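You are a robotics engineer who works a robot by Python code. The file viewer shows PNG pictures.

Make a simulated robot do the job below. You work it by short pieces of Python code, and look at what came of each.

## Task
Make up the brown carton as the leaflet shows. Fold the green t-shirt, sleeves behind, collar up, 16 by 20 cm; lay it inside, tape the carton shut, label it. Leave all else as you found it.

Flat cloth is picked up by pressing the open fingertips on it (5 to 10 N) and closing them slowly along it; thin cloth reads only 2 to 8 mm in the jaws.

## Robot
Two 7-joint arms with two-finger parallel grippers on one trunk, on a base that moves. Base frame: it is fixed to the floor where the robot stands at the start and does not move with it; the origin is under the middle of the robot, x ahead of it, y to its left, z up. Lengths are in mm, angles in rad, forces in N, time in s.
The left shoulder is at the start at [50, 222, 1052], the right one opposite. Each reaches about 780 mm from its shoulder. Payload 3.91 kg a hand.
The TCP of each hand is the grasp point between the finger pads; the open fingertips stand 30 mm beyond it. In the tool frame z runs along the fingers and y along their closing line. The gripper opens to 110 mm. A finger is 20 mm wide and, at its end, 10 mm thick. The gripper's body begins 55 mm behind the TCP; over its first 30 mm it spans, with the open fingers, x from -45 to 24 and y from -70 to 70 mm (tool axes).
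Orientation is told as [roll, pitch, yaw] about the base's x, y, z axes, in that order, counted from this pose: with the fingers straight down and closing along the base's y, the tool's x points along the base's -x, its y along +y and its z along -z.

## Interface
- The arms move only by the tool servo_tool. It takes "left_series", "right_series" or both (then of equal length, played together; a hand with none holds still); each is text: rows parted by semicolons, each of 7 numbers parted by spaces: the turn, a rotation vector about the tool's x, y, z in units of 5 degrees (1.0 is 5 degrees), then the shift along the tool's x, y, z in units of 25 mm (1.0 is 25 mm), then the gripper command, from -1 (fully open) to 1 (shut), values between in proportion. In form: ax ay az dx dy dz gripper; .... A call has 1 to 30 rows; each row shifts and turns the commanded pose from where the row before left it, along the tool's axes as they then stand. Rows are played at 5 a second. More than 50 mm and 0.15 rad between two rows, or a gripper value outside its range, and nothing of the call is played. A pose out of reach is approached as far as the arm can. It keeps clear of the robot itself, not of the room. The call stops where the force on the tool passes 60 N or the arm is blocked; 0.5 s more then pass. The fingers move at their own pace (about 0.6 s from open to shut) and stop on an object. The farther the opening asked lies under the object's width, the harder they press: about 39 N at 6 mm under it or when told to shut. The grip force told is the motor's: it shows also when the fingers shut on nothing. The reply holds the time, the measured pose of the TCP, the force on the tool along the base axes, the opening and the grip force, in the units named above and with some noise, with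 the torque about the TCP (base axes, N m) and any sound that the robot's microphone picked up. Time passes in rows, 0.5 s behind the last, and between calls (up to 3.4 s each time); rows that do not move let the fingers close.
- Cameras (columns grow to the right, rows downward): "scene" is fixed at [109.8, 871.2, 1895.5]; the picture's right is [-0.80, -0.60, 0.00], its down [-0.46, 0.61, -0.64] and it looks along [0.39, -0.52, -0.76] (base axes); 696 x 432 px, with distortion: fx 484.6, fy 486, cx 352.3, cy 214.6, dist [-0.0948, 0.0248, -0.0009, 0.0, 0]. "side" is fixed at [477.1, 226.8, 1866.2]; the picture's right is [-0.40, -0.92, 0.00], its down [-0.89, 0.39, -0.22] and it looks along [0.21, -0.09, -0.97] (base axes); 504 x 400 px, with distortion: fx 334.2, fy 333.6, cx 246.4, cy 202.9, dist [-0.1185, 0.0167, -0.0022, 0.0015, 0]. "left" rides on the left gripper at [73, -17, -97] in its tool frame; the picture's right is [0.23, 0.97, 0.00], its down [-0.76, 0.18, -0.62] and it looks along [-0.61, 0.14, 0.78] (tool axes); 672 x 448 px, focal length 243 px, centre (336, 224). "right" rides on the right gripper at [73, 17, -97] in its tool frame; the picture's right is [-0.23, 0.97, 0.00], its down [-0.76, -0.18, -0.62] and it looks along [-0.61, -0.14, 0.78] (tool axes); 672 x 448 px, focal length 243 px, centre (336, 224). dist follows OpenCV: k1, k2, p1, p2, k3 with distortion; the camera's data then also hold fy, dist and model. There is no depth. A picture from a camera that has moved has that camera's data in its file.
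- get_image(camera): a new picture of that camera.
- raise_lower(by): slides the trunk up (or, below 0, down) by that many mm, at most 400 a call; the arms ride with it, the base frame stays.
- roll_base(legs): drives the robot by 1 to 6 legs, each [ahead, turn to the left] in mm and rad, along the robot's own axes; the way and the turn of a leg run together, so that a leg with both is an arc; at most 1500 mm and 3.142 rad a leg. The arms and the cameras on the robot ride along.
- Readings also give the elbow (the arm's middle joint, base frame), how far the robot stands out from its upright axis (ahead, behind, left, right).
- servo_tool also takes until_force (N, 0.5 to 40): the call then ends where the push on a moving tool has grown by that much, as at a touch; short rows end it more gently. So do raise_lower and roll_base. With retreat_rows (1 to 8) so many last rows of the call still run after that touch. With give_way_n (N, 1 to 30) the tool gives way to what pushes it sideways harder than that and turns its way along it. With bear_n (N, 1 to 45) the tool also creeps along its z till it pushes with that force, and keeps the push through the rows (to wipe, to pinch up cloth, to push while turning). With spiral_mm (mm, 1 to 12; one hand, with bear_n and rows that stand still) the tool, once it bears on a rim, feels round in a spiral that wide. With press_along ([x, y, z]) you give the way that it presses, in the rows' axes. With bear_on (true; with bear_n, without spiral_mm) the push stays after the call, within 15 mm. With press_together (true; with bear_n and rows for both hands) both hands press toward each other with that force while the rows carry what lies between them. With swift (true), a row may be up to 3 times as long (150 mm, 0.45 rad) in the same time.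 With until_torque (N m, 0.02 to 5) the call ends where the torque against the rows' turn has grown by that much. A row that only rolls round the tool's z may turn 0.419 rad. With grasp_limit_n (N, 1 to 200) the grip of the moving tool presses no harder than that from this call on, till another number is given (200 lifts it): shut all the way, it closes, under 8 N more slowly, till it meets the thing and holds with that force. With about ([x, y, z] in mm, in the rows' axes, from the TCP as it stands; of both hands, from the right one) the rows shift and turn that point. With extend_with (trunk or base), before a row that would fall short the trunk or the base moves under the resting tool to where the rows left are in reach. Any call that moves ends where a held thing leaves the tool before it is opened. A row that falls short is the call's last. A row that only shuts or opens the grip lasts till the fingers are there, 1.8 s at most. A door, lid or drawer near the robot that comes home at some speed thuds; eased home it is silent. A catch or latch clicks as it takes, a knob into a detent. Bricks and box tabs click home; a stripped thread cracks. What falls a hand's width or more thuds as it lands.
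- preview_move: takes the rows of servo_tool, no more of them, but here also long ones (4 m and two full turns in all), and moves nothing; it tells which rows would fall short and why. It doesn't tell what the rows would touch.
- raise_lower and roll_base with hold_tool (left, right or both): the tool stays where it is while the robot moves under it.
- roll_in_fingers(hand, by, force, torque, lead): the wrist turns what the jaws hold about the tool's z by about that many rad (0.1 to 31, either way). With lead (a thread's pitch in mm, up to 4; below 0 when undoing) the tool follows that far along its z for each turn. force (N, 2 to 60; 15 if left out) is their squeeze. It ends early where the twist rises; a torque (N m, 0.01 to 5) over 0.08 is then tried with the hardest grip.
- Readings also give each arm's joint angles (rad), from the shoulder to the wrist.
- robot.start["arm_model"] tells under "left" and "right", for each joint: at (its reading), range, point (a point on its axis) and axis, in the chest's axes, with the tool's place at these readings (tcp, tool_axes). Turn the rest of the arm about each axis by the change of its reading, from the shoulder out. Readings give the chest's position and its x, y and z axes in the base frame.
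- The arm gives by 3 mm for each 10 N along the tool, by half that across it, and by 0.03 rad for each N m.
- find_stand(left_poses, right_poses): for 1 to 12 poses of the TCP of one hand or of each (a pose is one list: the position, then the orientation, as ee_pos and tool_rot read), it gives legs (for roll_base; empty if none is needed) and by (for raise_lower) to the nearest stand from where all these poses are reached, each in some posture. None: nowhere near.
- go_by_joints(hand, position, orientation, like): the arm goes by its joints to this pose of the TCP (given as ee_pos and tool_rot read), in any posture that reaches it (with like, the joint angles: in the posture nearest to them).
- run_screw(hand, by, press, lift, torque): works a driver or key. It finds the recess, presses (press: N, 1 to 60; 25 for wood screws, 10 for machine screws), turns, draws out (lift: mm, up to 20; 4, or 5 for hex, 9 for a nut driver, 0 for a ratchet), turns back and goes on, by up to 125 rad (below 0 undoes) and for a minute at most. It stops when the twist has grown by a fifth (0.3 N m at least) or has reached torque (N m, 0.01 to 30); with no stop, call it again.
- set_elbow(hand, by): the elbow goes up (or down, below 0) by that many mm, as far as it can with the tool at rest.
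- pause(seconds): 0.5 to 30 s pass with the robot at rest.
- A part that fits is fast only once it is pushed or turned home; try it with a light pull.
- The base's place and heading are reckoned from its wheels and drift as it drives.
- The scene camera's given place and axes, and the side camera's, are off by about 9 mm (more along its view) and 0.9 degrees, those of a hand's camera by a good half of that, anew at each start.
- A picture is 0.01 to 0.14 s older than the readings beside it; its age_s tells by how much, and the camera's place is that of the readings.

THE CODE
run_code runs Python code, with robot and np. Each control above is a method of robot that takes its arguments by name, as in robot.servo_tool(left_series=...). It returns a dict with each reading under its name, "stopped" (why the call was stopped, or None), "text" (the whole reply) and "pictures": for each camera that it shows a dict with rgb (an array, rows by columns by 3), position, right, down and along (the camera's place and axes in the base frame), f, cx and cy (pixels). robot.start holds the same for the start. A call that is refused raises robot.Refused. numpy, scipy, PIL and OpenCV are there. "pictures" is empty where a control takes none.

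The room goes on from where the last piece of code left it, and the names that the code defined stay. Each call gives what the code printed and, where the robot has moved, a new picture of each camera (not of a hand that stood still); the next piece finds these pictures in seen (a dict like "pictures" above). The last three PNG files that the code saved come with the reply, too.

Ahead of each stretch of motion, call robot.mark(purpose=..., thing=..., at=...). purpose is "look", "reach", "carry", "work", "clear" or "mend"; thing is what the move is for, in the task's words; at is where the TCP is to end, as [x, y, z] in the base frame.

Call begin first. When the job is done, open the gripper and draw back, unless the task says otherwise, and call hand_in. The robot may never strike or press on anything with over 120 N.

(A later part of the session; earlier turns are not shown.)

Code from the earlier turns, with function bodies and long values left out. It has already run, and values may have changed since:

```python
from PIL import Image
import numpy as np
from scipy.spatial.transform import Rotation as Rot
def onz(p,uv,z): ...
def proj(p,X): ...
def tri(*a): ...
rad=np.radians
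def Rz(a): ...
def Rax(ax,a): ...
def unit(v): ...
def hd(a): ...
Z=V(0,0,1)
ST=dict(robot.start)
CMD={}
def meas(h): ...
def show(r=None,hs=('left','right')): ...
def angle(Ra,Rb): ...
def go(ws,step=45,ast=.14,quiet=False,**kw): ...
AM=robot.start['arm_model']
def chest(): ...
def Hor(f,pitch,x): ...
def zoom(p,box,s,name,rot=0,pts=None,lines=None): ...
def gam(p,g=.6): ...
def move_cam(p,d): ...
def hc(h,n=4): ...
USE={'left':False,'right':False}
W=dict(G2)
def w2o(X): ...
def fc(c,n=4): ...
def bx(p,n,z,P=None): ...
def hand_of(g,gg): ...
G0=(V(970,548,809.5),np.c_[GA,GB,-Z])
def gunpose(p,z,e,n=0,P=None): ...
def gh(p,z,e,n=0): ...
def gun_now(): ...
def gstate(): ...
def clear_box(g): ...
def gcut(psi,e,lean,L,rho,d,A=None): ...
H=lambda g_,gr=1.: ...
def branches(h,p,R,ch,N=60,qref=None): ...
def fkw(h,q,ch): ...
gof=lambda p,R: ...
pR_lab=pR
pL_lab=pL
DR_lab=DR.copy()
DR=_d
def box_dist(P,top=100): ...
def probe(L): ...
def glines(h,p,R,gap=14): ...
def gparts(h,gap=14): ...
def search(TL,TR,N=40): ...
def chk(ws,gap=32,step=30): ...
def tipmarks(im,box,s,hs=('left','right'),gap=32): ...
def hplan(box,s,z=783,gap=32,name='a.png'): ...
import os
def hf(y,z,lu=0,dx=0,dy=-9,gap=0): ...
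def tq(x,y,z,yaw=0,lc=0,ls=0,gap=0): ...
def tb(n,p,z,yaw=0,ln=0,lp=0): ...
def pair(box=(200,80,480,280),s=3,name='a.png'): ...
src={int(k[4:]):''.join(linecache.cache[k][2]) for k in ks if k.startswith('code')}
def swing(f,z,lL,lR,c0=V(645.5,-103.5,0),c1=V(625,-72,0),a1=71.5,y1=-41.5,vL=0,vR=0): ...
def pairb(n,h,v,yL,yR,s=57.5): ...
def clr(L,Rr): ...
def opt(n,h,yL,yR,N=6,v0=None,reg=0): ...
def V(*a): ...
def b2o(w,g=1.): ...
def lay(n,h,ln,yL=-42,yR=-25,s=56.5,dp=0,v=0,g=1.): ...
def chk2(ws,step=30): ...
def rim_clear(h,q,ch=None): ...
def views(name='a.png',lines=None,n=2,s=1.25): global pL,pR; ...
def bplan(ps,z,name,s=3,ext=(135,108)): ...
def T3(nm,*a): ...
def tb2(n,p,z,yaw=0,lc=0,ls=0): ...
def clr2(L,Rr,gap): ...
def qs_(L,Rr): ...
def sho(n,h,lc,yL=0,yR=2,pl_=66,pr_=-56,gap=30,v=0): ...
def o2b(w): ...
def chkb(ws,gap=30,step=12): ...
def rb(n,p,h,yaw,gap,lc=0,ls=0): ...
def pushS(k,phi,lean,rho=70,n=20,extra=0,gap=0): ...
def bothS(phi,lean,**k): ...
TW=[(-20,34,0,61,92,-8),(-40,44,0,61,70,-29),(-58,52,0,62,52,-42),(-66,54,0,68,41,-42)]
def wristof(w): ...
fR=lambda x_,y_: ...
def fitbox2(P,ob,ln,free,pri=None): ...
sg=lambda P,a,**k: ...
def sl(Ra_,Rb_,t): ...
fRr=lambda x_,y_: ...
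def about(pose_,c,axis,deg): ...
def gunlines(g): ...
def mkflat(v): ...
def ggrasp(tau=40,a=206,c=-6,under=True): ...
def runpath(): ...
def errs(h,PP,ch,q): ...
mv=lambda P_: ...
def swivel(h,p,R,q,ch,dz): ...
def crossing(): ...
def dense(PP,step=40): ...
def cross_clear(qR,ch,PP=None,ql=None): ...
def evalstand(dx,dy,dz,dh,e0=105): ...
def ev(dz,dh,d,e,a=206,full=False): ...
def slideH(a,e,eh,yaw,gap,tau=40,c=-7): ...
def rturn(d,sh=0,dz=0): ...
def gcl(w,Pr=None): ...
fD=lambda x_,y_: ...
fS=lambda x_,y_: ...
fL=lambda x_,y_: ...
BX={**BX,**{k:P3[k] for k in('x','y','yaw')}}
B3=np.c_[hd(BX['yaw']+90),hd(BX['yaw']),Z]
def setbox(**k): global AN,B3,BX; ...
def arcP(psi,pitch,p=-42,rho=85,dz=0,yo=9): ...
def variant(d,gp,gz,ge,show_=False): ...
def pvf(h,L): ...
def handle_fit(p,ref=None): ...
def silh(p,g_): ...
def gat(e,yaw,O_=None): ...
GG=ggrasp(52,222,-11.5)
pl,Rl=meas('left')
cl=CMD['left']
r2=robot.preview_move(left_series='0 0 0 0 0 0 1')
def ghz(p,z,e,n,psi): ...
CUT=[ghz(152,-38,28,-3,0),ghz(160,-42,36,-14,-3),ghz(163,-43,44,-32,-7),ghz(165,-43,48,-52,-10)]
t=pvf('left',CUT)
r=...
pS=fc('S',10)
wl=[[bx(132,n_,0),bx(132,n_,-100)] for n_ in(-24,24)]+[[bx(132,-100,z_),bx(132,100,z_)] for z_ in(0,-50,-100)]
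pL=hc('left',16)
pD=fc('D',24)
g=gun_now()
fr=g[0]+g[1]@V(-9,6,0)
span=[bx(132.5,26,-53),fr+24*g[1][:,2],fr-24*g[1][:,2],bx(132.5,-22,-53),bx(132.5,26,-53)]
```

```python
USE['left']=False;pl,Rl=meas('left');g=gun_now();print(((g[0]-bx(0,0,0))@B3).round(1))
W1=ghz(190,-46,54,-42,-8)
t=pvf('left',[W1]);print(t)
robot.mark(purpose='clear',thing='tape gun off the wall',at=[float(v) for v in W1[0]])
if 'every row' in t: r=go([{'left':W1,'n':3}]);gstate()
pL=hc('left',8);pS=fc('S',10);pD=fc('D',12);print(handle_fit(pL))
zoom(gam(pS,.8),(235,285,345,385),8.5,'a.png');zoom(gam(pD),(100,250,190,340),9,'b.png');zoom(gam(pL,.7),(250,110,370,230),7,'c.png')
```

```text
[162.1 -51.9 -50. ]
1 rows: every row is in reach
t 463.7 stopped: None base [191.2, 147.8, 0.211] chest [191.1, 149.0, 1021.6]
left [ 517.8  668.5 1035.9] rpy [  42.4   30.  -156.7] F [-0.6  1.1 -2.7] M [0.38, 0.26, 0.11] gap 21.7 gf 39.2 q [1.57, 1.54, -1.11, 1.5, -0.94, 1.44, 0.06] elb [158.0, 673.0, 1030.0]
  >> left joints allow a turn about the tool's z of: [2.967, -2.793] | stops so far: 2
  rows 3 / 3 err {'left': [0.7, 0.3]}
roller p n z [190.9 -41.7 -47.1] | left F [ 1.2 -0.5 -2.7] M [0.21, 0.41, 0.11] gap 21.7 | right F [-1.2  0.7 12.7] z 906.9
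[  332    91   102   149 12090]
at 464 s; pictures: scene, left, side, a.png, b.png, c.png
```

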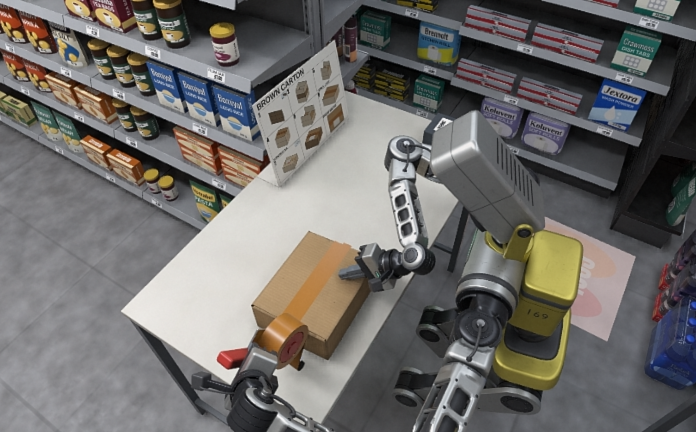

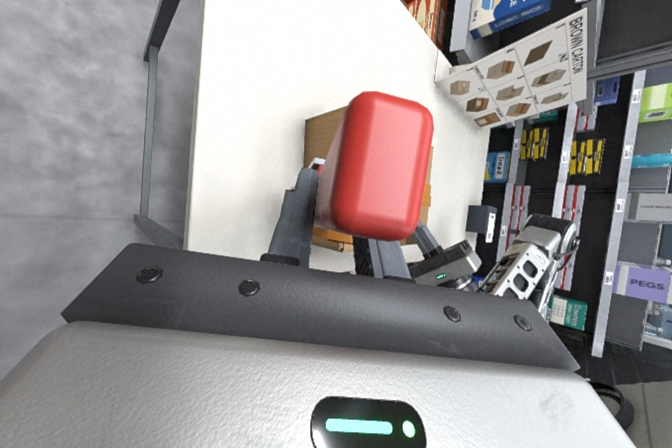

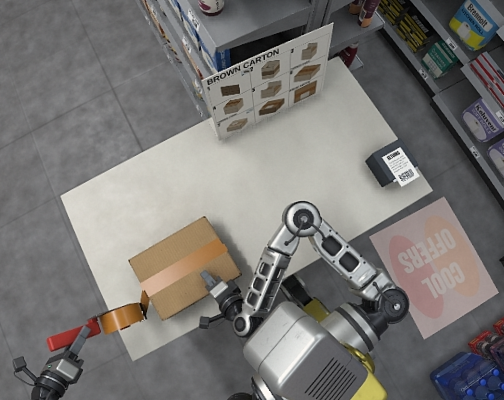

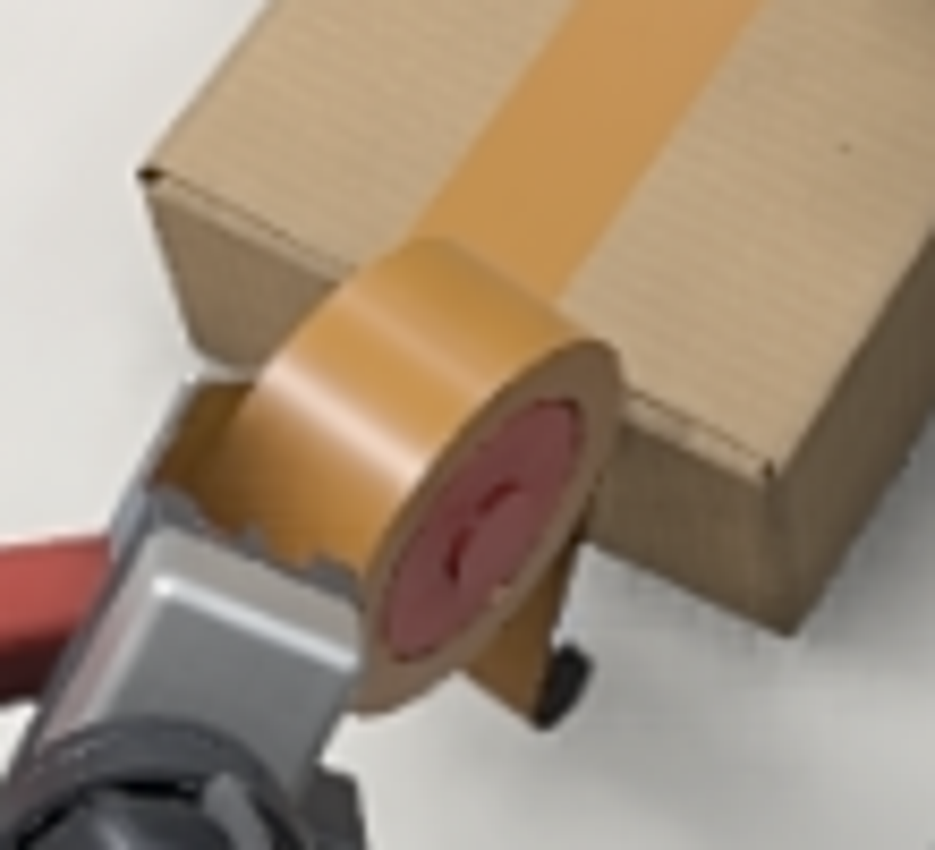

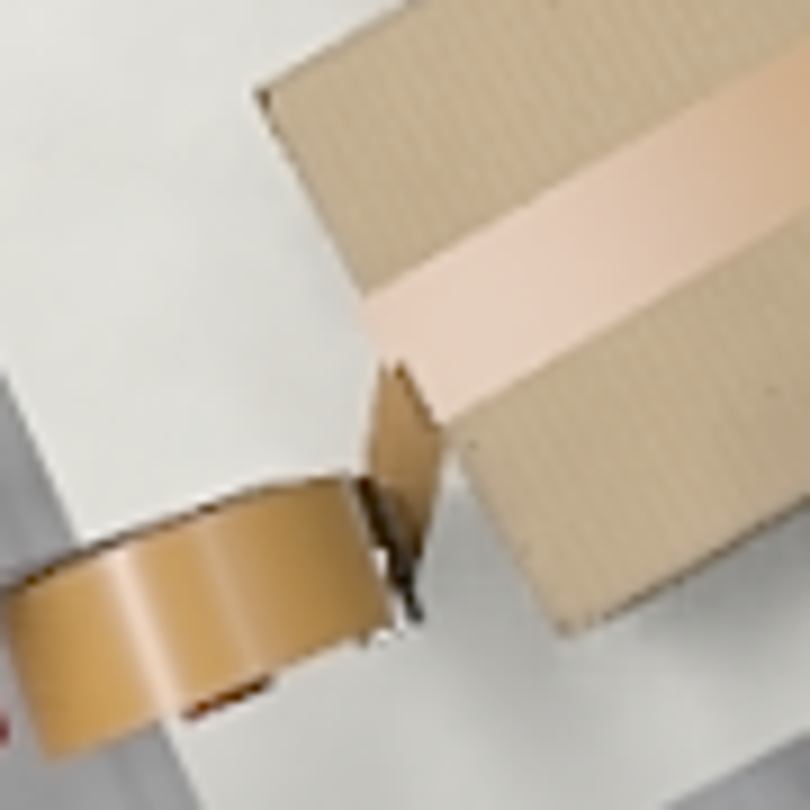

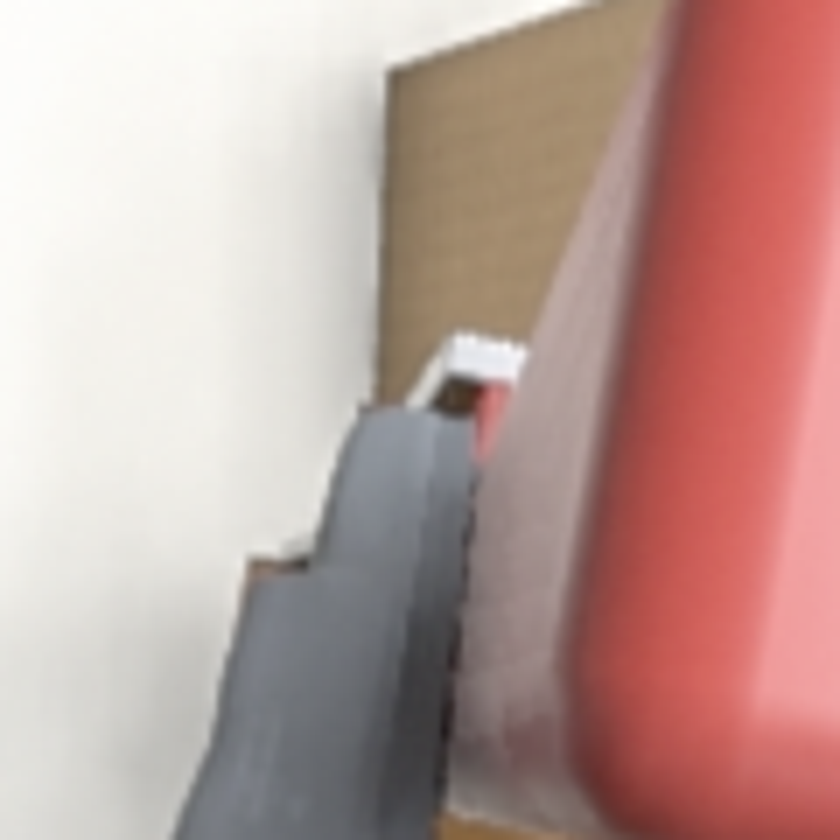

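```python
def spaninfo(g_,A):
    fr=g_[0]+g_[1]@V(-10.2,-6.4,0);s=A-fr;L=np.linalg.norm(s);u=s/L;v=u@g_[1]
    wa=unit(B3[:,1]-u*(u@B3[:,1]));wg=unit(g_[1][:,2]-u*(u@g_[1][:,2]))
    tor=np.degrees(np.arctan2(np.cross(wa,wg)@u,wa@wg))
    # distance of the blade's ends from the span's sheet
    bl=[g_[0]+g_[1]@V(10.7,31.4,t) for t in(-24,0,24)]
    S=np.array([(fr+t*g_[1][:,2])*(1-f)+(A+t*B3[:,1])*f for t in np.linspace(-24,24,13) for f in np.linspace(0,1,40)])
    return dict(L=round(L),rho=round(np.degrees(np.arctan2(v[1],v[0]))%360),skew=round(np.degrees(np.arcsin(v[2]))),tors=round(tor),blade=[round(np.linalg.norm(S-b,axis=1).min()) for b in bl],ax=round(np.degrees(np.arccos(abs(g_[1][:,2]@B3[:,1])))))
for zA in(-17,-50):
    A=bx(132,-8,zA);print('anchor z',zA)
    for w in [(141,-73,46),(172,-76,24),(149,-88,44),(146,-96,45,-4),(166,-42,26,3),(165,-46,45,3),(164,-51,62,3),(163,-57,73,3),(154.5,-68,58.5,3),(155,-77,58.5,3),(180,-50,28,3)]: print('  fail',w,spaninfo(gunpose(*w),A))
    for w in TW: g_=gcut(*w,A=bx(132,-8,-17));print('  twist',((g_[0]-bx(0,0,0))@B3).round(),spaninfo(g_,A))
A=bx(132,1,-53);print('now',spaninfo(gun_now(),A))
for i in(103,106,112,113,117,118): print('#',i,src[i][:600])
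```

```text
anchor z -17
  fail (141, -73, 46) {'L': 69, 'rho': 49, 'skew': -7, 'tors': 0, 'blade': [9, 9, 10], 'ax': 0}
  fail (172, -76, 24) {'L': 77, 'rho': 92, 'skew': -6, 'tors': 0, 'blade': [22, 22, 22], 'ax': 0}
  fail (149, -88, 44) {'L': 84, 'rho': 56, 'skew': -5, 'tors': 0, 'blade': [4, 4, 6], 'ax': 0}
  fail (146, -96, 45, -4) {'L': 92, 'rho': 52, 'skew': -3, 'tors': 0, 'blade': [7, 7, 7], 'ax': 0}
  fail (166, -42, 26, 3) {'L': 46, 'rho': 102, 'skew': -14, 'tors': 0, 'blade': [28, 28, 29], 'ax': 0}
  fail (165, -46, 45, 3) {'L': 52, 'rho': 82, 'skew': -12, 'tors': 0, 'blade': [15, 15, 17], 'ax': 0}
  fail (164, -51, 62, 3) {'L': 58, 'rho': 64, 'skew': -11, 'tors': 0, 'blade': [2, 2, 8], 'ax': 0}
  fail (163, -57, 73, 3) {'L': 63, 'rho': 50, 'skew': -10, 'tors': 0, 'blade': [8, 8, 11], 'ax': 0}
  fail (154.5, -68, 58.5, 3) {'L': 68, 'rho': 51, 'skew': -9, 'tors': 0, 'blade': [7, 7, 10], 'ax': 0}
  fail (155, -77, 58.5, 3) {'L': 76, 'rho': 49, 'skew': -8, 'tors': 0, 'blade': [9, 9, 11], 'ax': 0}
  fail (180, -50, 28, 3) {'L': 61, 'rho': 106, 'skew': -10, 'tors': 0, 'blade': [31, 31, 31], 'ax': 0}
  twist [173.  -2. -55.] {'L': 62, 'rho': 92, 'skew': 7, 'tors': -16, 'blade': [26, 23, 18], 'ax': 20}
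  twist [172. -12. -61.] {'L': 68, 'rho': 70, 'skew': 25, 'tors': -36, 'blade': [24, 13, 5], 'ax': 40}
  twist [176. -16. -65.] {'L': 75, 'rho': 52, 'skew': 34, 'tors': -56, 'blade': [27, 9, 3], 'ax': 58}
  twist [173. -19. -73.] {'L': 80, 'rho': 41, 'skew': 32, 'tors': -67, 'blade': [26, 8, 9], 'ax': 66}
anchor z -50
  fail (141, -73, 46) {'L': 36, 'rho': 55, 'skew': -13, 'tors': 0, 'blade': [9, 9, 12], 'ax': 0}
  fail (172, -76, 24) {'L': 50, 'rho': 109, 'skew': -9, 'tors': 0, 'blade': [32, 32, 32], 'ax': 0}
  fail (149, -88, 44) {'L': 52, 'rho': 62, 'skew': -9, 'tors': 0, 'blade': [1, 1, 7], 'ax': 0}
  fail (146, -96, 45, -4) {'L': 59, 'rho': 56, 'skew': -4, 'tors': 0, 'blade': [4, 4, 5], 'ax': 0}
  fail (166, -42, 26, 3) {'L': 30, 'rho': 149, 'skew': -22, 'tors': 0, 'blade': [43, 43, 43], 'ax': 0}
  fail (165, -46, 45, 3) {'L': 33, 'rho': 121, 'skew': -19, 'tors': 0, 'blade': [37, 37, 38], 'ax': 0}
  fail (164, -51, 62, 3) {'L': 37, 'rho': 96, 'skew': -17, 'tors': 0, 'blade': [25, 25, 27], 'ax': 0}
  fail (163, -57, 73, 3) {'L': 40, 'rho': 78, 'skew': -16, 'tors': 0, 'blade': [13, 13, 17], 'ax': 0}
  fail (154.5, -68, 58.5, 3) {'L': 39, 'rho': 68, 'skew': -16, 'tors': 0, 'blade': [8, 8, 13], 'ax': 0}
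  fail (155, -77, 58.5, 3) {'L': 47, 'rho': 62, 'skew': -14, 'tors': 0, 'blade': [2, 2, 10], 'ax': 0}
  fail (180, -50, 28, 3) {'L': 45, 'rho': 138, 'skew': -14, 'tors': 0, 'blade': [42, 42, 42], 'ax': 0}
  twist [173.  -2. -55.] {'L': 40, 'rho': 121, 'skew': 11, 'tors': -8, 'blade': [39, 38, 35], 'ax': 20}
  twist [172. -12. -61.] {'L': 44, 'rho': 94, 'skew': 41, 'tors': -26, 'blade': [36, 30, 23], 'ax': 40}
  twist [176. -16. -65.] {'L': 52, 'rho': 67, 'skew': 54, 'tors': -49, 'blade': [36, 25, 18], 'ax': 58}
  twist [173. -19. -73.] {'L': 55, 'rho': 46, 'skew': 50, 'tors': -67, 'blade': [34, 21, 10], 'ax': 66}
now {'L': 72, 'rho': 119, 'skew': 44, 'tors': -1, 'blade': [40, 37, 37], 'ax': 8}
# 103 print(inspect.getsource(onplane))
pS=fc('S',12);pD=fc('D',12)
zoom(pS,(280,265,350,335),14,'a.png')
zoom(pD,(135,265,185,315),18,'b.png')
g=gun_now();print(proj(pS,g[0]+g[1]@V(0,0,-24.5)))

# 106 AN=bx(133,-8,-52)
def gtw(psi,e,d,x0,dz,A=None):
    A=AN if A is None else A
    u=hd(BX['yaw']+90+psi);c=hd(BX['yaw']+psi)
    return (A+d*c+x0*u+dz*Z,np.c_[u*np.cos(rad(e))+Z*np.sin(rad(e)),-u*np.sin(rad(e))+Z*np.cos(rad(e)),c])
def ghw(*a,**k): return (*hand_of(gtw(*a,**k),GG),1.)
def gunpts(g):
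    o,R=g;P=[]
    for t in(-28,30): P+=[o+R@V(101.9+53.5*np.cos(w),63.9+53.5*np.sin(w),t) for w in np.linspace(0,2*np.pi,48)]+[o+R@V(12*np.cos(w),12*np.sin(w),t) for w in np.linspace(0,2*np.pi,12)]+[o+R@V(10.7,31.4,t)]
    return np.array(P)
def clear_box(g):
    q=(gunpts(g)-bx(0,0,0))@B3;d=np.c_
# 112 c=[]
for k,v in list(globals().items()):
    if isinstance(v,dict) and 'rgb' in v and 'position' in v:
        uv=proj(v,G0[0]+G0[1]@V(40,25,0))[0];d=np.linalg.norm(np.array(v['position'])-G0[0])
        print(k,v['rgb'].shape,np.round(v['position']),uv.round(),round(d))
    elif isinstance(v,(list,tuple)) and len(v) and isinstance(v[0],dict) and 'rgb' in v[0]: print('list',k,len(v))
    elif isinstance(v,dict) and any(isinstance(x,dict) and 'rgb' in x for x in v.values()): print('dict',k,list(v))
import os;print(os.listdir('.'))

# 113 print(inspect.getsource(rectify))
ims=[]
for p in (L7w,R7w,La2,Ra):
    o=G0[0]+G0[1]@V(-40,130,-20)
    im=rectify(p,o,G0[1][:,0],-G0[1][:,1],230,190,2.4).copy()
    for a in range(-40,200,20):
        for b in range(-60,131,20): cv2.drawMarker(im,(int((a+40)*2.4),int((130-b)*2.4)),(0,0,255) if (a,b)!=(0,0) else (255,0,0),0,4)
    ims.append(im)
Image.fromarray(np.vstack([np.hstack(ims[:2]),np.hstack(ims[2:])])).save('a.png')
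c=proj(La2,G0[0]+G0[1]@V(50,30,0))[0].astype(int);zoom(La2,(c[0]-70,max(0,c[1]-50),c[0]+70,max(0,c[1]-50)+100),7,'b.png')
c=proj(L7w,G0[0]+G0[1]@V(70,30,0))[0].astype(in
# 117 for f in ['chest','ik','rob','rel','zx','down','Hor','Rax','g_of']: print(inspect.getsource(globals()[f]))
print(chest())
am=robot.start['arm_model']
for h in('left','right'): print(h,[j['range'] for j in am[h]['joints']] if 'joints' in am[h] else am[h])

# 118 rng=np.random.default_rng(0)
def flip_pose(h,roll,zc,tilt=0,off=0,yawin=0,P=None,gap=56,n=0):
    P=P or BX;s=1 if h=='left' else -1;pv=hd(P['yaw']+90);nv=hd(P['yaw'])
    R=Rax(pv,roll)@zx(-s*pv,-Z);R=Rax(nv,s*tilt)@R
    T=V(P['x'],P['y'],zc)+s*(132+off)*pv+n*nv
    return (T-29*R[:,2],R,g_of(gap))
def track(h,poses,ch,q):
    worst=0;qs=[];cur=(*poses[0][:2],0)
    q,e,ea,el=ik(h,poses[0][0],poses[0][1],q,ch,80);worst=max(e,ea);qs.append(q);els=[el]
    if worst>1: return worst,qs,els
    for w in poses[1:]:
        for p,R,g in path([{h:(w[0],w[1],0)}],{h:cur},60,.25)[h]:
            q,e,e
at 464 s; pictures: none, as the robot has not moved
```

```python
A=bx(132,1,-53)
W2=[ghz(215,-40,60,-12,0),ghz(232,-36,64,2,0)];W3=[ghz(232,-36,64,-35,-6),ghz(228,-36,64,-75,-12)]
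for w in W2+W3: print(spaninfo(gof(*w[:2]),A))
t=pvf('left',W2+W3);print(t)
if 'every row' in t:
    robot.mark(purpose='work',thing='cut the tape',at=[float(v) for v in W3[-1][0]])
    r=go([{'left':w,'step':20} for w in W2],quiet=True);gstate();print(r['text'][-45:])
    if 'snap' not in r['text']:
        r=go([{'left':w,'step':20} for w in W3]);gstate()
pL=hc('left',8);pS=fc('S',10);pD=fc('D',12);print(handle_fit(pL))
zoom(gam(pS,.8),(215,275,345,395),7,'a.png');zoom(gam(pD),(80,250,200,360),7.5,'b.png');zoom(gam(pL,.7),(230,80,470,260),4,'c.png')
```

```text
code290:8: RuntimeWarning: invalid value encountered in arccos
  return dict(L=round(L),rho=round(np.degrees(np.arctan2(v[1],v[0]))%360),skew=round(np.degrees(np.arcsin(v[2]))),tors=round(tor),blade=[round(np.linalg.norm(S-b,axis=1).min()) for b in bl],ax=round(np.degrees(np.arccos(abs(g_[1][:,2]@B3[:,1])))))
Traceback (most recent call last):
  File "code291", line 3, in <module>
    for w in W2+W3: print(spaninfo(gof(*w[:2]),A))
                          ~~~~~~~~^^^^^^^^^^^^^^^
  File "code290", line 8, in spaninfo
    return dict(L=round(L),rho=round(np.degrees(np.arctan2(v[1],v[0]))%360),skew=round(np.degrees(np.arcsin(v[2]))),tors=round(tor),blade=[round(np.linalg.norm(S-b,axis=1).min()) for b in bl],ax=round(np.degrees(np.arccos(abs(g_[1][:,2]@B3[:,1])))))
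                                                                                                                                                                                                   ~~~~~^^^^^^^^^^^^^^^^^^^^^^^^^^^^^^^^^^^^^^^^^^^^^^^^
ValueError: cannot convert float NaN to integer
at 464 s; pictures: none, as the robot has not moved
```

```python
t=pvf('left',W2+W3);print(t)
if 'every row' in t:
    robot.mark(purpose='work',thing='cut the tape',at=[float(v) for v in W3[-1][0]])
    r=go([{'left':w,'step':20} for w in W2],quiet=True);gstate();print(r['text'][-45:])
    if 'snap' not in r['text']:
        r=go([{'left':w,'step':20} for w in W3]);gstate()
pL=hc('left',8);pS=fc('S',10);pD=fc('D',12);print(handle_fit(pL))
zoom(gam(pS,.8),(215,275,345,395),7,'a.png');zoom(gam(pD),(80,250,200,360),7.5,'b.png');zoom(gam(pL,.7),(230,80,470,260),4,'c.png')
```

```text
4 rows: every row is in reach
roller p n z [229.1   1.6 -35.1] | left F [-0.3  0.9 -3.1] M [0.34, 0.15, 0.25] gap 21.7 | right F [-1.3  0.9 12.6] z 906.9
02], [-0.0007, -0.0004, 1.0]]
stops so far: 2
t 466.0 stopped: None base [191.2, 147.8, 0.211] chest [191.1, 149.0, 1021.6]
left [ 483.8  666.6 1060.7] rpy [  31.5   33.8 -166.5] F [-1.5  1.4 -3.5] M [0.0, 0.18, 0.2] gap 21.7 gf 38.7 q [1.62, 1.58, -1.02, 1.57, -1.03, 1.57, 0.02] elb [146.0, 671.0, 1033.0]
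  >> left joints allow a turn about the tool's z of: [2.967, -2.967] | heard: snap | stops so far: 2
  rows 4 / 4 err {'left': [0.7, 0.3]}
roller p n z [228.9 -74.9 -36.9] | left F [ 1.6 -1.3 -3.5] M [0.18, 0.02, 0.2] gap 21.7 | right F [-1.5  0.4 12.9] z 906.9
[  330    91   104   149 12238]
at 466 s; pictures: scene, left, side, a.png, b.png, c.png
```

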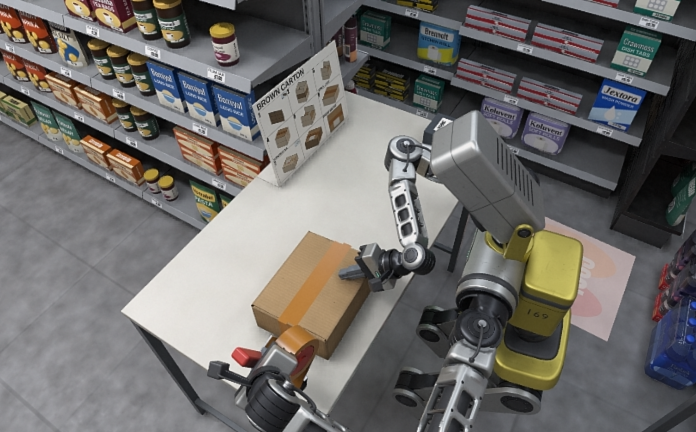

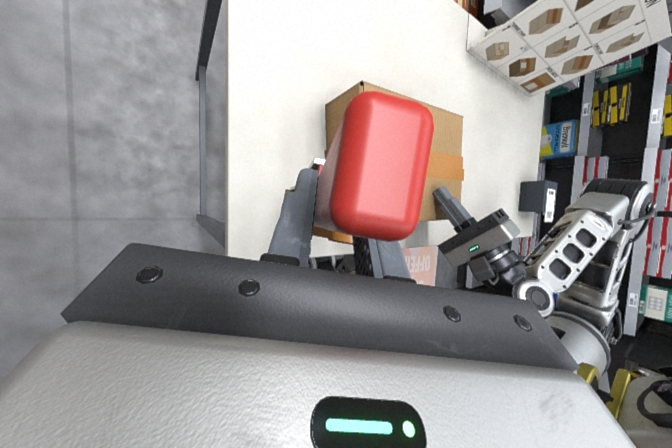

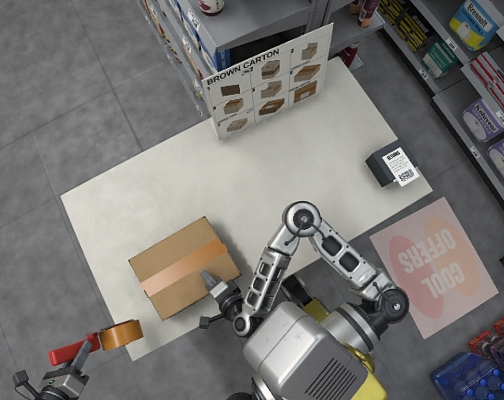

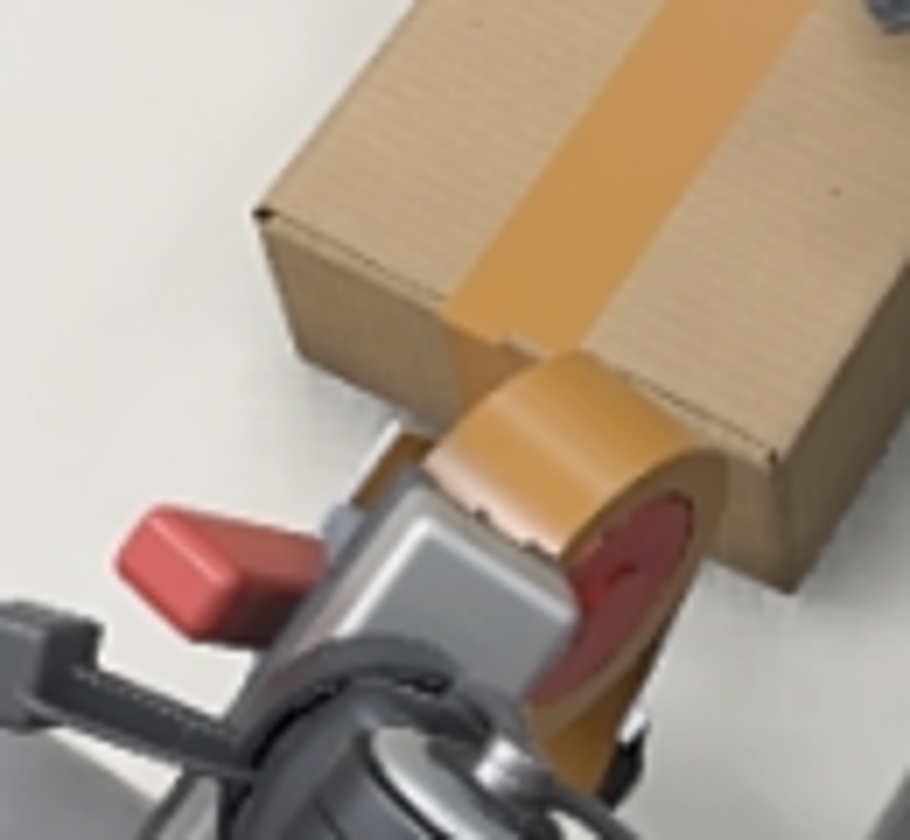

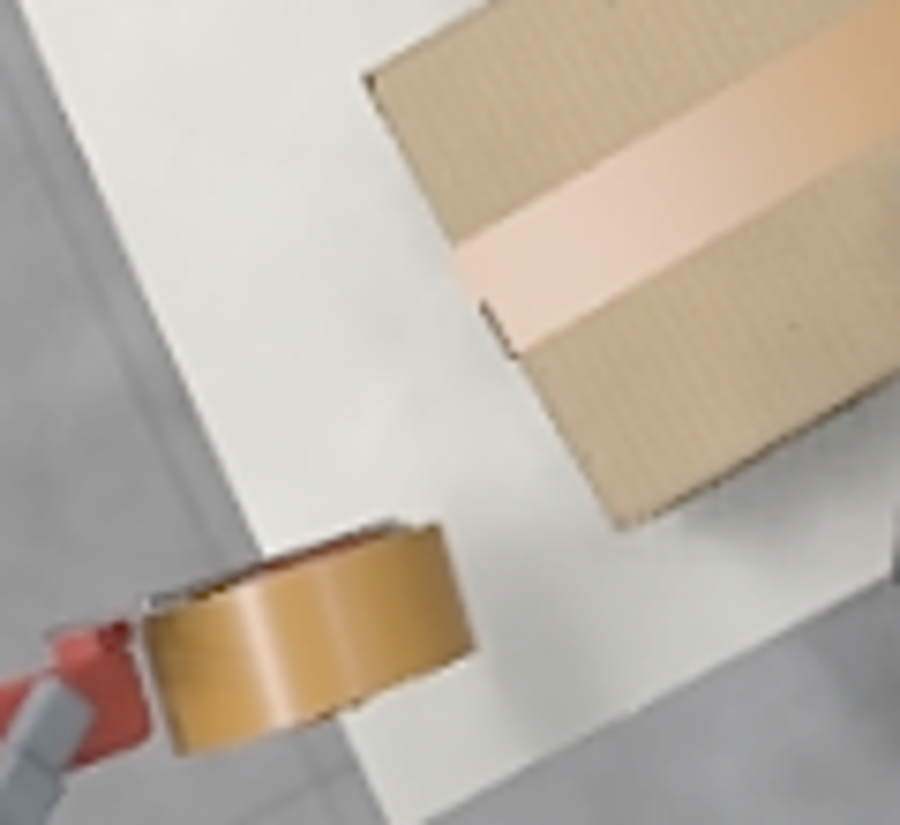

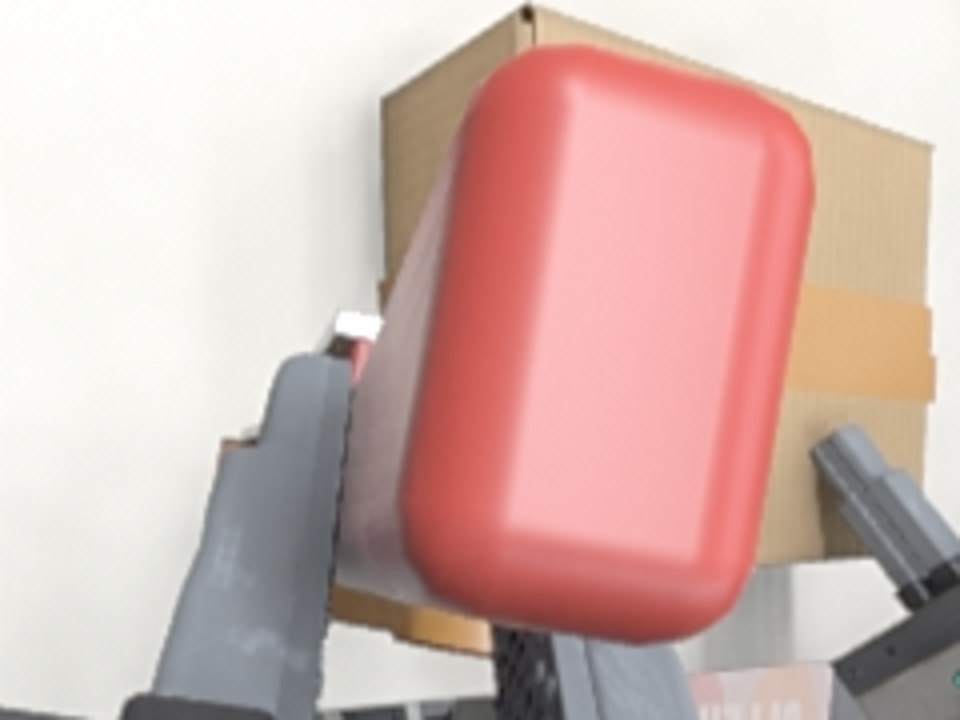

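```python
print({k:np.round(v) for k,v in W.items()});print(DR,DR_lab)
pS=fc('S',12);pD=fc('D',16)
zoom(pD,(355,130,435,200),11,'a.png')
zoom(pS,(410,105,470,170),12,'b.png')
ims=[]
for p in(pR_lab,pL_lab):
    c=proj(move_cam(p,DR_lab),V(600,-370,850))[0].astype(int);print(c,np.round(p['position']))
    b=(max(0,c[0]-70),max(0,c[1]-60),max(0,c[0]-70)+140,max(0,c[1]-60)+120);zoom(p,b,5.5,'t.png');ims.append(np.array(Image.open('t.png')))
os.remove('t.png');Image.fromarray(np.hstack(ims)).save('c.png')
```

```text
{'tableFL': array([999., 719., 779.]), 'cFR': array([812., 164., 792.]), 'cFL': array([634., 581., 785.]), 'cNL': array([358., 464., 787.]), 'slotFout': array([706., 398., 794.]), 'slotFin': array([619., 362., 793.]), 'slotNin': array([525., 322., 793.]), 'slotNout': array([434., 284., 792.]), 'hemF': array([ 891., -262.,  781.]), 'hemN': array([ 593., -288.,  781.]), 'slvF1': array([952.,  45., 781.]), 'slvF2': array([910., -43., 781.]), 'pitF': array([869., -28., 781.]), 'leafBL': array([960., 128., 781.]), 'leafTL': array([1011.,  131., 1078.]), 'roll': array([886., 461., 833.]), 'roller': array([969., 547., 837.]), 'hEnd': array([863., 273., 823.]), 'hSt': array([894., 394., 824.]), 'labFL': array([ 667., -339.,  838.]), 'labFR': array([ 668., -405.,  855.]), 'labNL': array([ 547., -341.,  853.]), 'labNR': array([ 551., -411.,  858.]), 'slvN1': array([477.,   1., 781.]), 'slvN2': array([536., -76., 781.]), 'pitN': array([570., -57., 781.]), 'cNR': array([533.,  45., 790.]), 'tableNL': array([389., 662., 779.]), 'tableNR': array([ 493., -477.,  779.]), 'floorA': array([ 424., -497.,    0.]), 'floorB': array([  442., -1036.,    -0.]), 'Bc': array([433., 280., 794.]), 'Ac': array([434., 286., 794.]), 'Dc': array([455., 230., 779.]), 'Cc': array([460., 226., 780.])}
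[-0.8 -4.1  0. ] [-4.  -5.7  0. ]
[267 129] [ 522. -275. 1156.]
[-62  18] [ 495.    3. 1170.]
at 466 s; pictures: a.png, b.png, c.png
```

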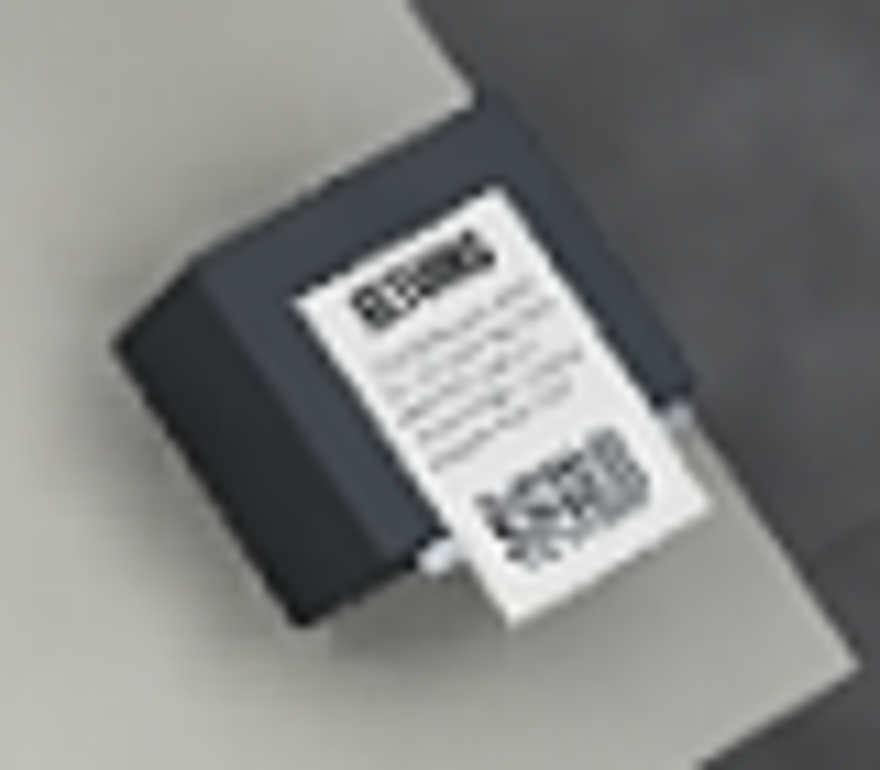

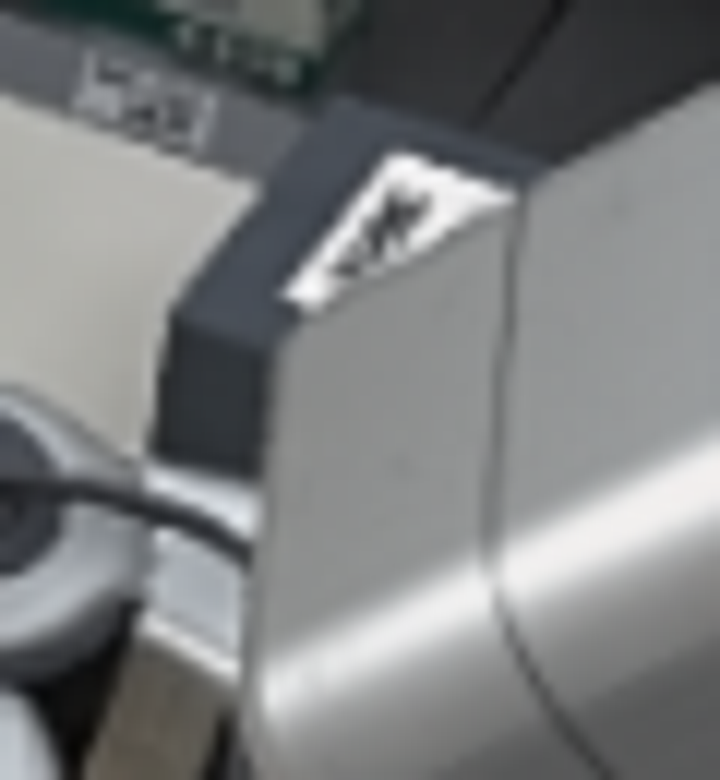

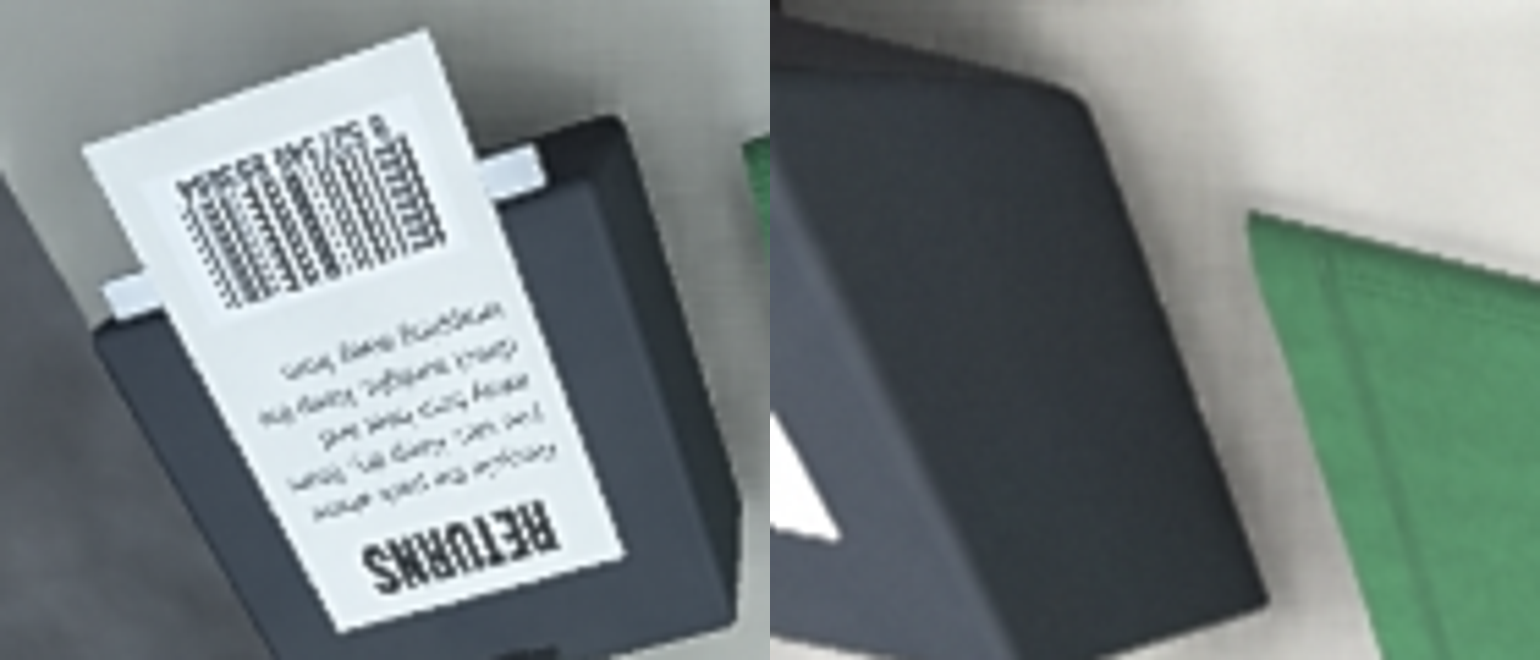

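```python
pw=move_cam(pR_lab,DR_lab);pDw=move_cam(pD,DR)
fa=lambda x_,y_:(197+x_/5.5-.5,69+y_/5.5-.5);fb=lambda x_,y_:(355+x_/11-.5,130+y_/11-.5)
LAB={}
for k,a_,b_ in(('NL',(428,28),(512,628)),('NR',(82,147),(712,510)),('FL',(627,555),(293,300)),('FR',(338,633),(498,186)),('barL',(541,163),(424,562)),('barR',(108,303),(688,410))):
    X,e=tri((pw,fa(*a_)),(pDw,fb(*b_)));LAB[k]=X;print(k,X.round(1),e,'on z=856',onz(pw,fa(*a_),856).round(1))
```

```text
NL [ 546.  -343.1  845.5] [0.3, 0.3] on z=856 [ 545.5 -340.7  856. ]
NR [ 554.  -427.2  833.3] [0.5, 0.5] on z=856 [ 552.3 -416.2  856. ]
FL [ 662.3 -331.5  847.9] [0.6, 0.6] on z=856 [ 659.1 -330.3  856. ]
FR [ 669.2 -409.7  848.6] [1.2, 1.2] on z=856 [ 666.4 -407.5  856. ]
barL [ 574.  -327.9  846.3] [0.3, 0.3] on z=856 [ 572.1 -326.1  856. ]
barR [ 584.5 -435.5  836. ] [0.8, 0.8] on z=856 [ 581.3 -425.8  856. ]
at 466 s; pictures: none, as the robot has not moved
```

```python
LW=dict(N=V(549.5,-381.3,848.),yaw=5.3)   # middle of the overhanging end, world
def labgrip(N,yaw,gam_,side,pitch=0,dl=None,dw=None,R0=None):
    l=hd(yaw);w=hd(yaw+90);f=l*np.cos(rad(gam_))-w*np.sin(rad(gam_))
    if dl is None: dl=8*np.sin(rad(gam_))**2+17*np.cos(rad(gam_))**2-3*np.sin(rad(2*gam_))
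    if dw is None: dw=39-20
    R=Hor(f,pitch,side*np.cross(Z,f));T=N+dl*l+dw*w
    return (T-30*R[:,2],R)
lo,hi=np.array(AM['right']['range']).T
def marg(q): return np.minimum(q-lo,hi-q).min()
for gam_ in(90,65,45,0):
  for side in(1,-1):
    Pb=labgrip(bx(-59,-51,20),BX['yaw']+90,gam_,side,12)
    Sb=[(q,el) for q,el in branches('right',*Pb,(191,149,1022,10.),16) if el[2]>860]
    o=[]
    for hd_ in(-35,-10,10):
        Pd=labgrip(w2o(LW['N']),LW['yaw']-np.degrees(DR[2]),gam_,side,0)
        Sd=[(q,el) for q,el in branches('right',*Pd,(191,149,1022,hd_),16) if el[2]>850 or el[0]<400]
        pairs=sorted(((np.abs(a[0]-b[0]).max().round(1),round(min(marg(a[0]),marg(b[0])),2),a[0].round(1).tolist(),b[0].round(1).tolist()) for a in Sd for b in Sb),key=lambda t:t[0]-2*min(t[1],.3))
        o.append((hd_,len(Sd),pairs[:1]))
    print(gam_,side,len(Sb));[print('    ',x) for x in o]
```

```text
90 1 0
     (-35, 4, [])
     (-10, 2, [])
     (10, 4, [])
90 -1 0
     (-35, 3, [])
     (-10, 2, [])
     (10, 3, [])
65 1 1
     (-35, 4, [(np.float64(0.6), np.float64(0.02), [1.8, 0.3, -2.5, 1.8, -2.8, 1.7, 0.9], [2.2, -0.3, -2.1, 2.3, -2.6, 1.7, 1.0])])
     (-10, 4, [(np.float64(3.0), np.float64(0.07), [-0.1, 0.5, -0.1, 2.2, -0.9, -1.3, 2.8], [2.2, -0.3, -2.1, 2.3, -2.6, 1.7, 1.0])])
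     (10, 6, [(np.float64(2.8), np.float64(0.07), [-0.2, -0.2, 0.7, 2.3, -0.8, -0.7, 2.3], [2.2, -0.3, -2.1, 2.3, -2.6, 1.7, 1.0])])
65 -1 1
     (-35, 2, [(np.float64(1.3), np.float64(0.1), [0.3, 0.1, -0.5, 1.8, -1.0, -1.0, -0.5], [1.4, -0.0, -1.8, 2.3, 0.0, -1.9, 0.2])])
     (-10, 4, [(np.float64(1.2), np.float64(0.1), [0.5, 1.2, -1.1, 2.2, -0.5, -1.8, 0.2], [1.4, -0.0, -1.8, 2.3, 0.0, -1.9, 0.2])])
     (10, 5, [(np.float64(1.8), np.float64(0.05), [1.3, 1.7, -2.1, 2.3, -0.4, -2.0, 0.7], [1.4, -0.0, -1.8, 2.3, 0.0, -1.9, 0.2])])
45 1 1
     (-35, 6, [(np.float64(0.8), np.float64(0.14), [1.3, 0.8, -1.8, 1.9, -0.5, -1.3, -2.8], [2.0, 0.0, -2.1, 2.4, 0.0, -1.4, -2.5])])
     (-10, 8, [(np.float64(1.4), np.float64(0.14), [1.1, 1.5, -1.8, 2.2, -0.6, -1.5, -2.6], [2.0, 0.0, -2.1, 2.4, 0.0, -1.4, -2.5])])
     (10, 9, [(np.float64(1.9), np.float64(0.14), [0.6, 1.9, -1.7, 2.4, -0.6, -1.7, -2.2], [2.0, 0.0, -2.1, 2.4, 0.0, -1.4, -2.5])])
45 -1 0
     (-35, 5, [])
     (-10, 6, [])
     (10, 7, [])
0 1 4
     (-35, 5, [(np.float64(0.5), np.float64(0.45), [1.3, 1.1, -1.8, 1.6, -2.0, -0.5, -1.4], [1.7, 0.6, -1.9, 2.1, -1.8, -0.1, -1.4])])
     (-10, 7, [(np.float64(1.8), np.float64(0.45), [-0.3, 1.9, -0.7, 1.9, 1.6, 1.0, 1.6], [1.5, 0.6, -1.7, 2.1, 2.0, -0.1, 1.0])])
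     (10, 4, [(np.float64(1.5), np.float64(0.45), [0.2, 2.0, -1.7, 1.9, 1.6, 1.5, 1.7], [1.5, 0.6, -1.7, 2.1, 2.0, -0.1, 1.0])])
0 -1 4
     (-35, 9, [(np.float64(0.5), np.float64(0.45), [1.3, 1.1, -1.8, 1.6, 1.2, 0.5, -1.4], [1.6, 0.6, -1.9, 2.1, 1.0, 0.0, -1.1])])
     (-10, 8, [(np.float64(1.7), np.float64(0.45), [-0.4, 1.9, -0.6, 1.9, 1.6, 1.1, -1.5], [1.2, 0.6, -1.5, 2.1, 1.6, -0.3, -1.9])])
     (10, 8, [(np.float64(1.4), np.float64(0.45), [0.5, 2.0, -1.8, 1.9, -1.6, -1.3, 1.7], [1.5, 0.6, -1.8, 2.1, -0.6, 0.0, 0.4])])
at 466 s; pictures: none, as the robot has not moved
```

```python
gH=(w2o(G0[0]),Rz(-np.degrees(DR[2]))@G0[1]);print(gH[0],np.degrees(np.arctan2(gH[1][1,0],gH[1][0,0])))
c_=chest();TURN=-47.;cb=V(191.2,147.8,0);chN=(c_[0],c_[1],c_[2],c_[3]+TURN)
def pre(P_,deg=-TURN): return (cb+Rz(deg)@(P_[0]-cb),Rz(deg)@P_[1])
def gup(dz,eta=0):
    a=gH[1][:,0];b=gH[1][:,1];return (gH[0]+dz*Z,Rax(b,eta)@gH[1])
print('eta sign',gup(0,10)[1][:,0])
hH=hand_of(gH,GG);qL=np.array(ST['left_joint angles']);qRr=np.array(ST['right_joint angles'])
for dzc in(0,60):
    ch=(chN[0],chN[1],chN[2]+dzc,chN[3])
    for q,el in branches('left',*hH,ch,25): 
        x_,S_,P_=fkw('left',q,ch);t=np.linspace(0,1,12)[:,None]
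        print(dzc,np.round(q,2).tolist(),el.round(),'box',round(min(box_dist(P_[1]+(P_[3]-P_[1])*t,5)-55,box_dist(P_[3]+(P_[5]-P_[3])*t,5)-48)),'wrist',P_[5].round())
g0=gun_now();gP=pre(gup(150,12));print('turn of the gun',np.degrees(angle(g0[1],gP[1])),gP[0],hand_of(gP,GG)[0],g0[0])
```

```text
[978.7 538.  809.5] -104.42274318534658
eta sign [-0.2 -1.   0.2]
0 [1.89, 0.08, 2.55, 1.15, 2.67, -0.92, 1.94] [ 614.  167. 1099.] box 98 wrist [853. 187. 938.]
0 [1.73, -0.09, 2.18, 1.15, 0.08, 0.87, -1.5] [ 597.  126. 1057.] box 96 wrist [853. 187. 938.]
0 [1.16, -0.14, 1.15, 1.15, -1.85, -1.25, 1.12] [572. 126. 910.] box 24 wrist [853. 187. 938.]
0 [0.84, 0.19, 0.4, 1.15, 2.04, 1.72, -1.97] [583. 224. 841.] box -52 wrist [853. 187. 938.]
0 [1.3, -0.18, 1.41, 1.15, 1.04, 1.11, -1.95] [574. 110. 946.] box 48 wrist [853. 187. 938.]
0 [1.46, 0.93, -1.69, 1.15, -2.31, 1.86, -1.03] [647. 379. 998.] box 41 wrist [853. 187. 938.]
0 [1.57, 0.92, -1.88, 1.15, 0.95, -1.81, 2.15] [ 648.  375. 1015.] box 50 wrist [853. 187. 938.]
0 [0.92, 0.05, 0.66, 1.15, -1.37, -1.56, 1.11] [576. 183. 856.] box -28 wrist [853. 187. 938.]
60 [0.82, 0.7, -0.58, 1.05, -0.0, -1.92, 1.78] [614. 349. 934.] box -9 wrist [853. 187. 938.]
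60 [1.73, 0.09, 2.55, 1.05, 2.72, -0.89, 1.99] [ 623.  166. 1111.] box 102 wrist [853. 187. 938.]
60 [0.92, -0.02, 0.85, 1.05, -1.51, -1.39, 1.24] [566. 171. 911.] box 16 wrist [853. 187. 938.]
60 [1.48, -0.11, 1.97, 1.05, 0.41, 0.89, -1.57] [ 594.  121. 1047.] box 94 wrist [853. 187. 938.]
60 [1.14, 0.87, -1.31, 1.05, 0.58, -1.84, 2.07] [ 638.  370. 1000.] box 40 wrist [853. 187. 938.]
60 [0.85, 0.05, 0.68, 1.05, 1.8, 1.49, -1.89] [567. 192. 898.] box -6 wrist [853. 187. 938.]
60 [1.51, 0.84, -2.02, 1.05, -2.1, 1.65, -0.9] [ 652.  355. 1060.] box 69 wrist [853. 187. 938.]
60 [1.53, 0.84, -2.07, 1.05, 1.07, -1.64, 2.25] [ 653.  353. 1064.] box 71 wrist [853. 187. 938.]
turn of the gun 103.60871707445796 [442.9 989.8 959.5] [ 529.5  790.3 1016.9] [489.7 600.3 845.8]
at 466 s; pictures: none, as the robot has not moved
```

```python
import inspect, linecache
show()
pS=fc('S');pD=fc('D')
zoom(pS,(0,0,696,432),2,'s.png',lines=gunlines(gH)+gunlines(gun_now()))
zoom(pD,(0,0,504,400),2.5,'d.png',lines=gunlines(gH)+gunlines(gun_now()))
views('a.png')
print(handle_fit(pL),cb,TURN,gH,hH,GG)
for i in sorted(src)[-4:]: print('-----',i);print(src[i])
```

```text
t 466.0 stopped: None base [191.2, 147.8, 0.211] chest [191.1, 149.0, 1021.6]
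left [ 483.8  666.6 1060.7] rpy [  31.5   33.8 -166.5] F [-1.5  1.4 -3.5] M [0.0, 0.18, 0.2] gap 21.7 gf 38.7 q [1.62, 1.58, -1.02, 1.57, -1.03, 1.57, 0.02] elb [146.0, 671.0, 1033.0]
right [529.6 327.  906.9] rpy [ 55.3   6.9 -73.9] F [ 0.6 -1.4 12.9] M [-0.2, -0.58, 0.01] gap 0.0 gf 29.8 q [1.72, -0.09, -1.68, 2.03, -2.39, 1.78, 0.52] elb [562.0, 50.0, 1064.0]
  >> left joints allow a turn about the tool's z of: [2.967, -2.967] | heard: snap | stops so far: 2
[  330    91   104   149 12246] [191.2 147.8   0. ] -47.0 (array([978.7, 538. , 809.5]), array([[-0.2, -1. ,  0. ],
       [-1. ,  0.2,  0. ],
       [ 0. ,  0. , -1. ]])) (array([890.1, 331.6, 821. ]), array([[-0.2, -1. ,  0.2],
       [-0.6,  0.2,  0.8],
       [-0.8,  0. , -0.6]])) (array([222. ,  34.4, -11.5]), array([[ 0.6,  0. , -0.8],
       [ 0. ,  1. ,  0. ],
       [ 0.8, -0. ,  0.6]]))
----- 168

print('kite',tri((pL,(234,166)),(pR,(300,8))))
USE['left']=USE['right']=False
ws=[dict(left=tq(582,-104,36,30,15,7,40),right=tq(710,-104,36,30,0,7,40)),dict(left=tq(582,-104,13,30,15,7,40),right=tq(710,-104,11,30,0,7,40),step=15)]
print(chk(ws,40))
r=go(ws,step=25)
robot.mark(purpose='work',thing='green t-shirt (pinch the fold)',at=[575,-104,815])
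r=pinch(('left','right'),40,8,n=8,still=2)
pL=hc('left',4);pR=hc('right',4)
----- 169

s=';'.join('0 0 0 0 0 0 %.3f'%g for g in(.84,.92,1,1))
r=upd(robot.servo_tool(left_series=s,right_series=s));show(r)
GR['left']=GR['right']=1.
pL=hc('left',4);pR=hc('right',4);pair()
hplan((520,770,-310,-60),2.8,z=800,gap=8,name='b.png')

----- 170

for f in ['bx','boxpts','boxlines','fitbox','gripflap','fork','both','sidegrip','longf','straddle','hold','gunpose','gh','H','glie','gof','hand_of','gun_now','gstate','fitgun','gunrep','clear_box','GP','gcut']:
    try:
        print('#####',f); print(inspect.getsource(globals()[f]).rstrip())
    except Exception as e:
        print('#####',f,repr(globals().get(f))[:300])
print(BX,B3 if not callable(B3) else '')
print([l for l in ST['text'].split('\n') if l.startswith(('trunk','stands','robot','chest'))])

----- 171

import linecache
print(len(ks),ks[:5],ks[-5:])
print([k for k in globals() if not k.startswith('_')])
at 466 s; pictures: s.png, d.png, a.png
```

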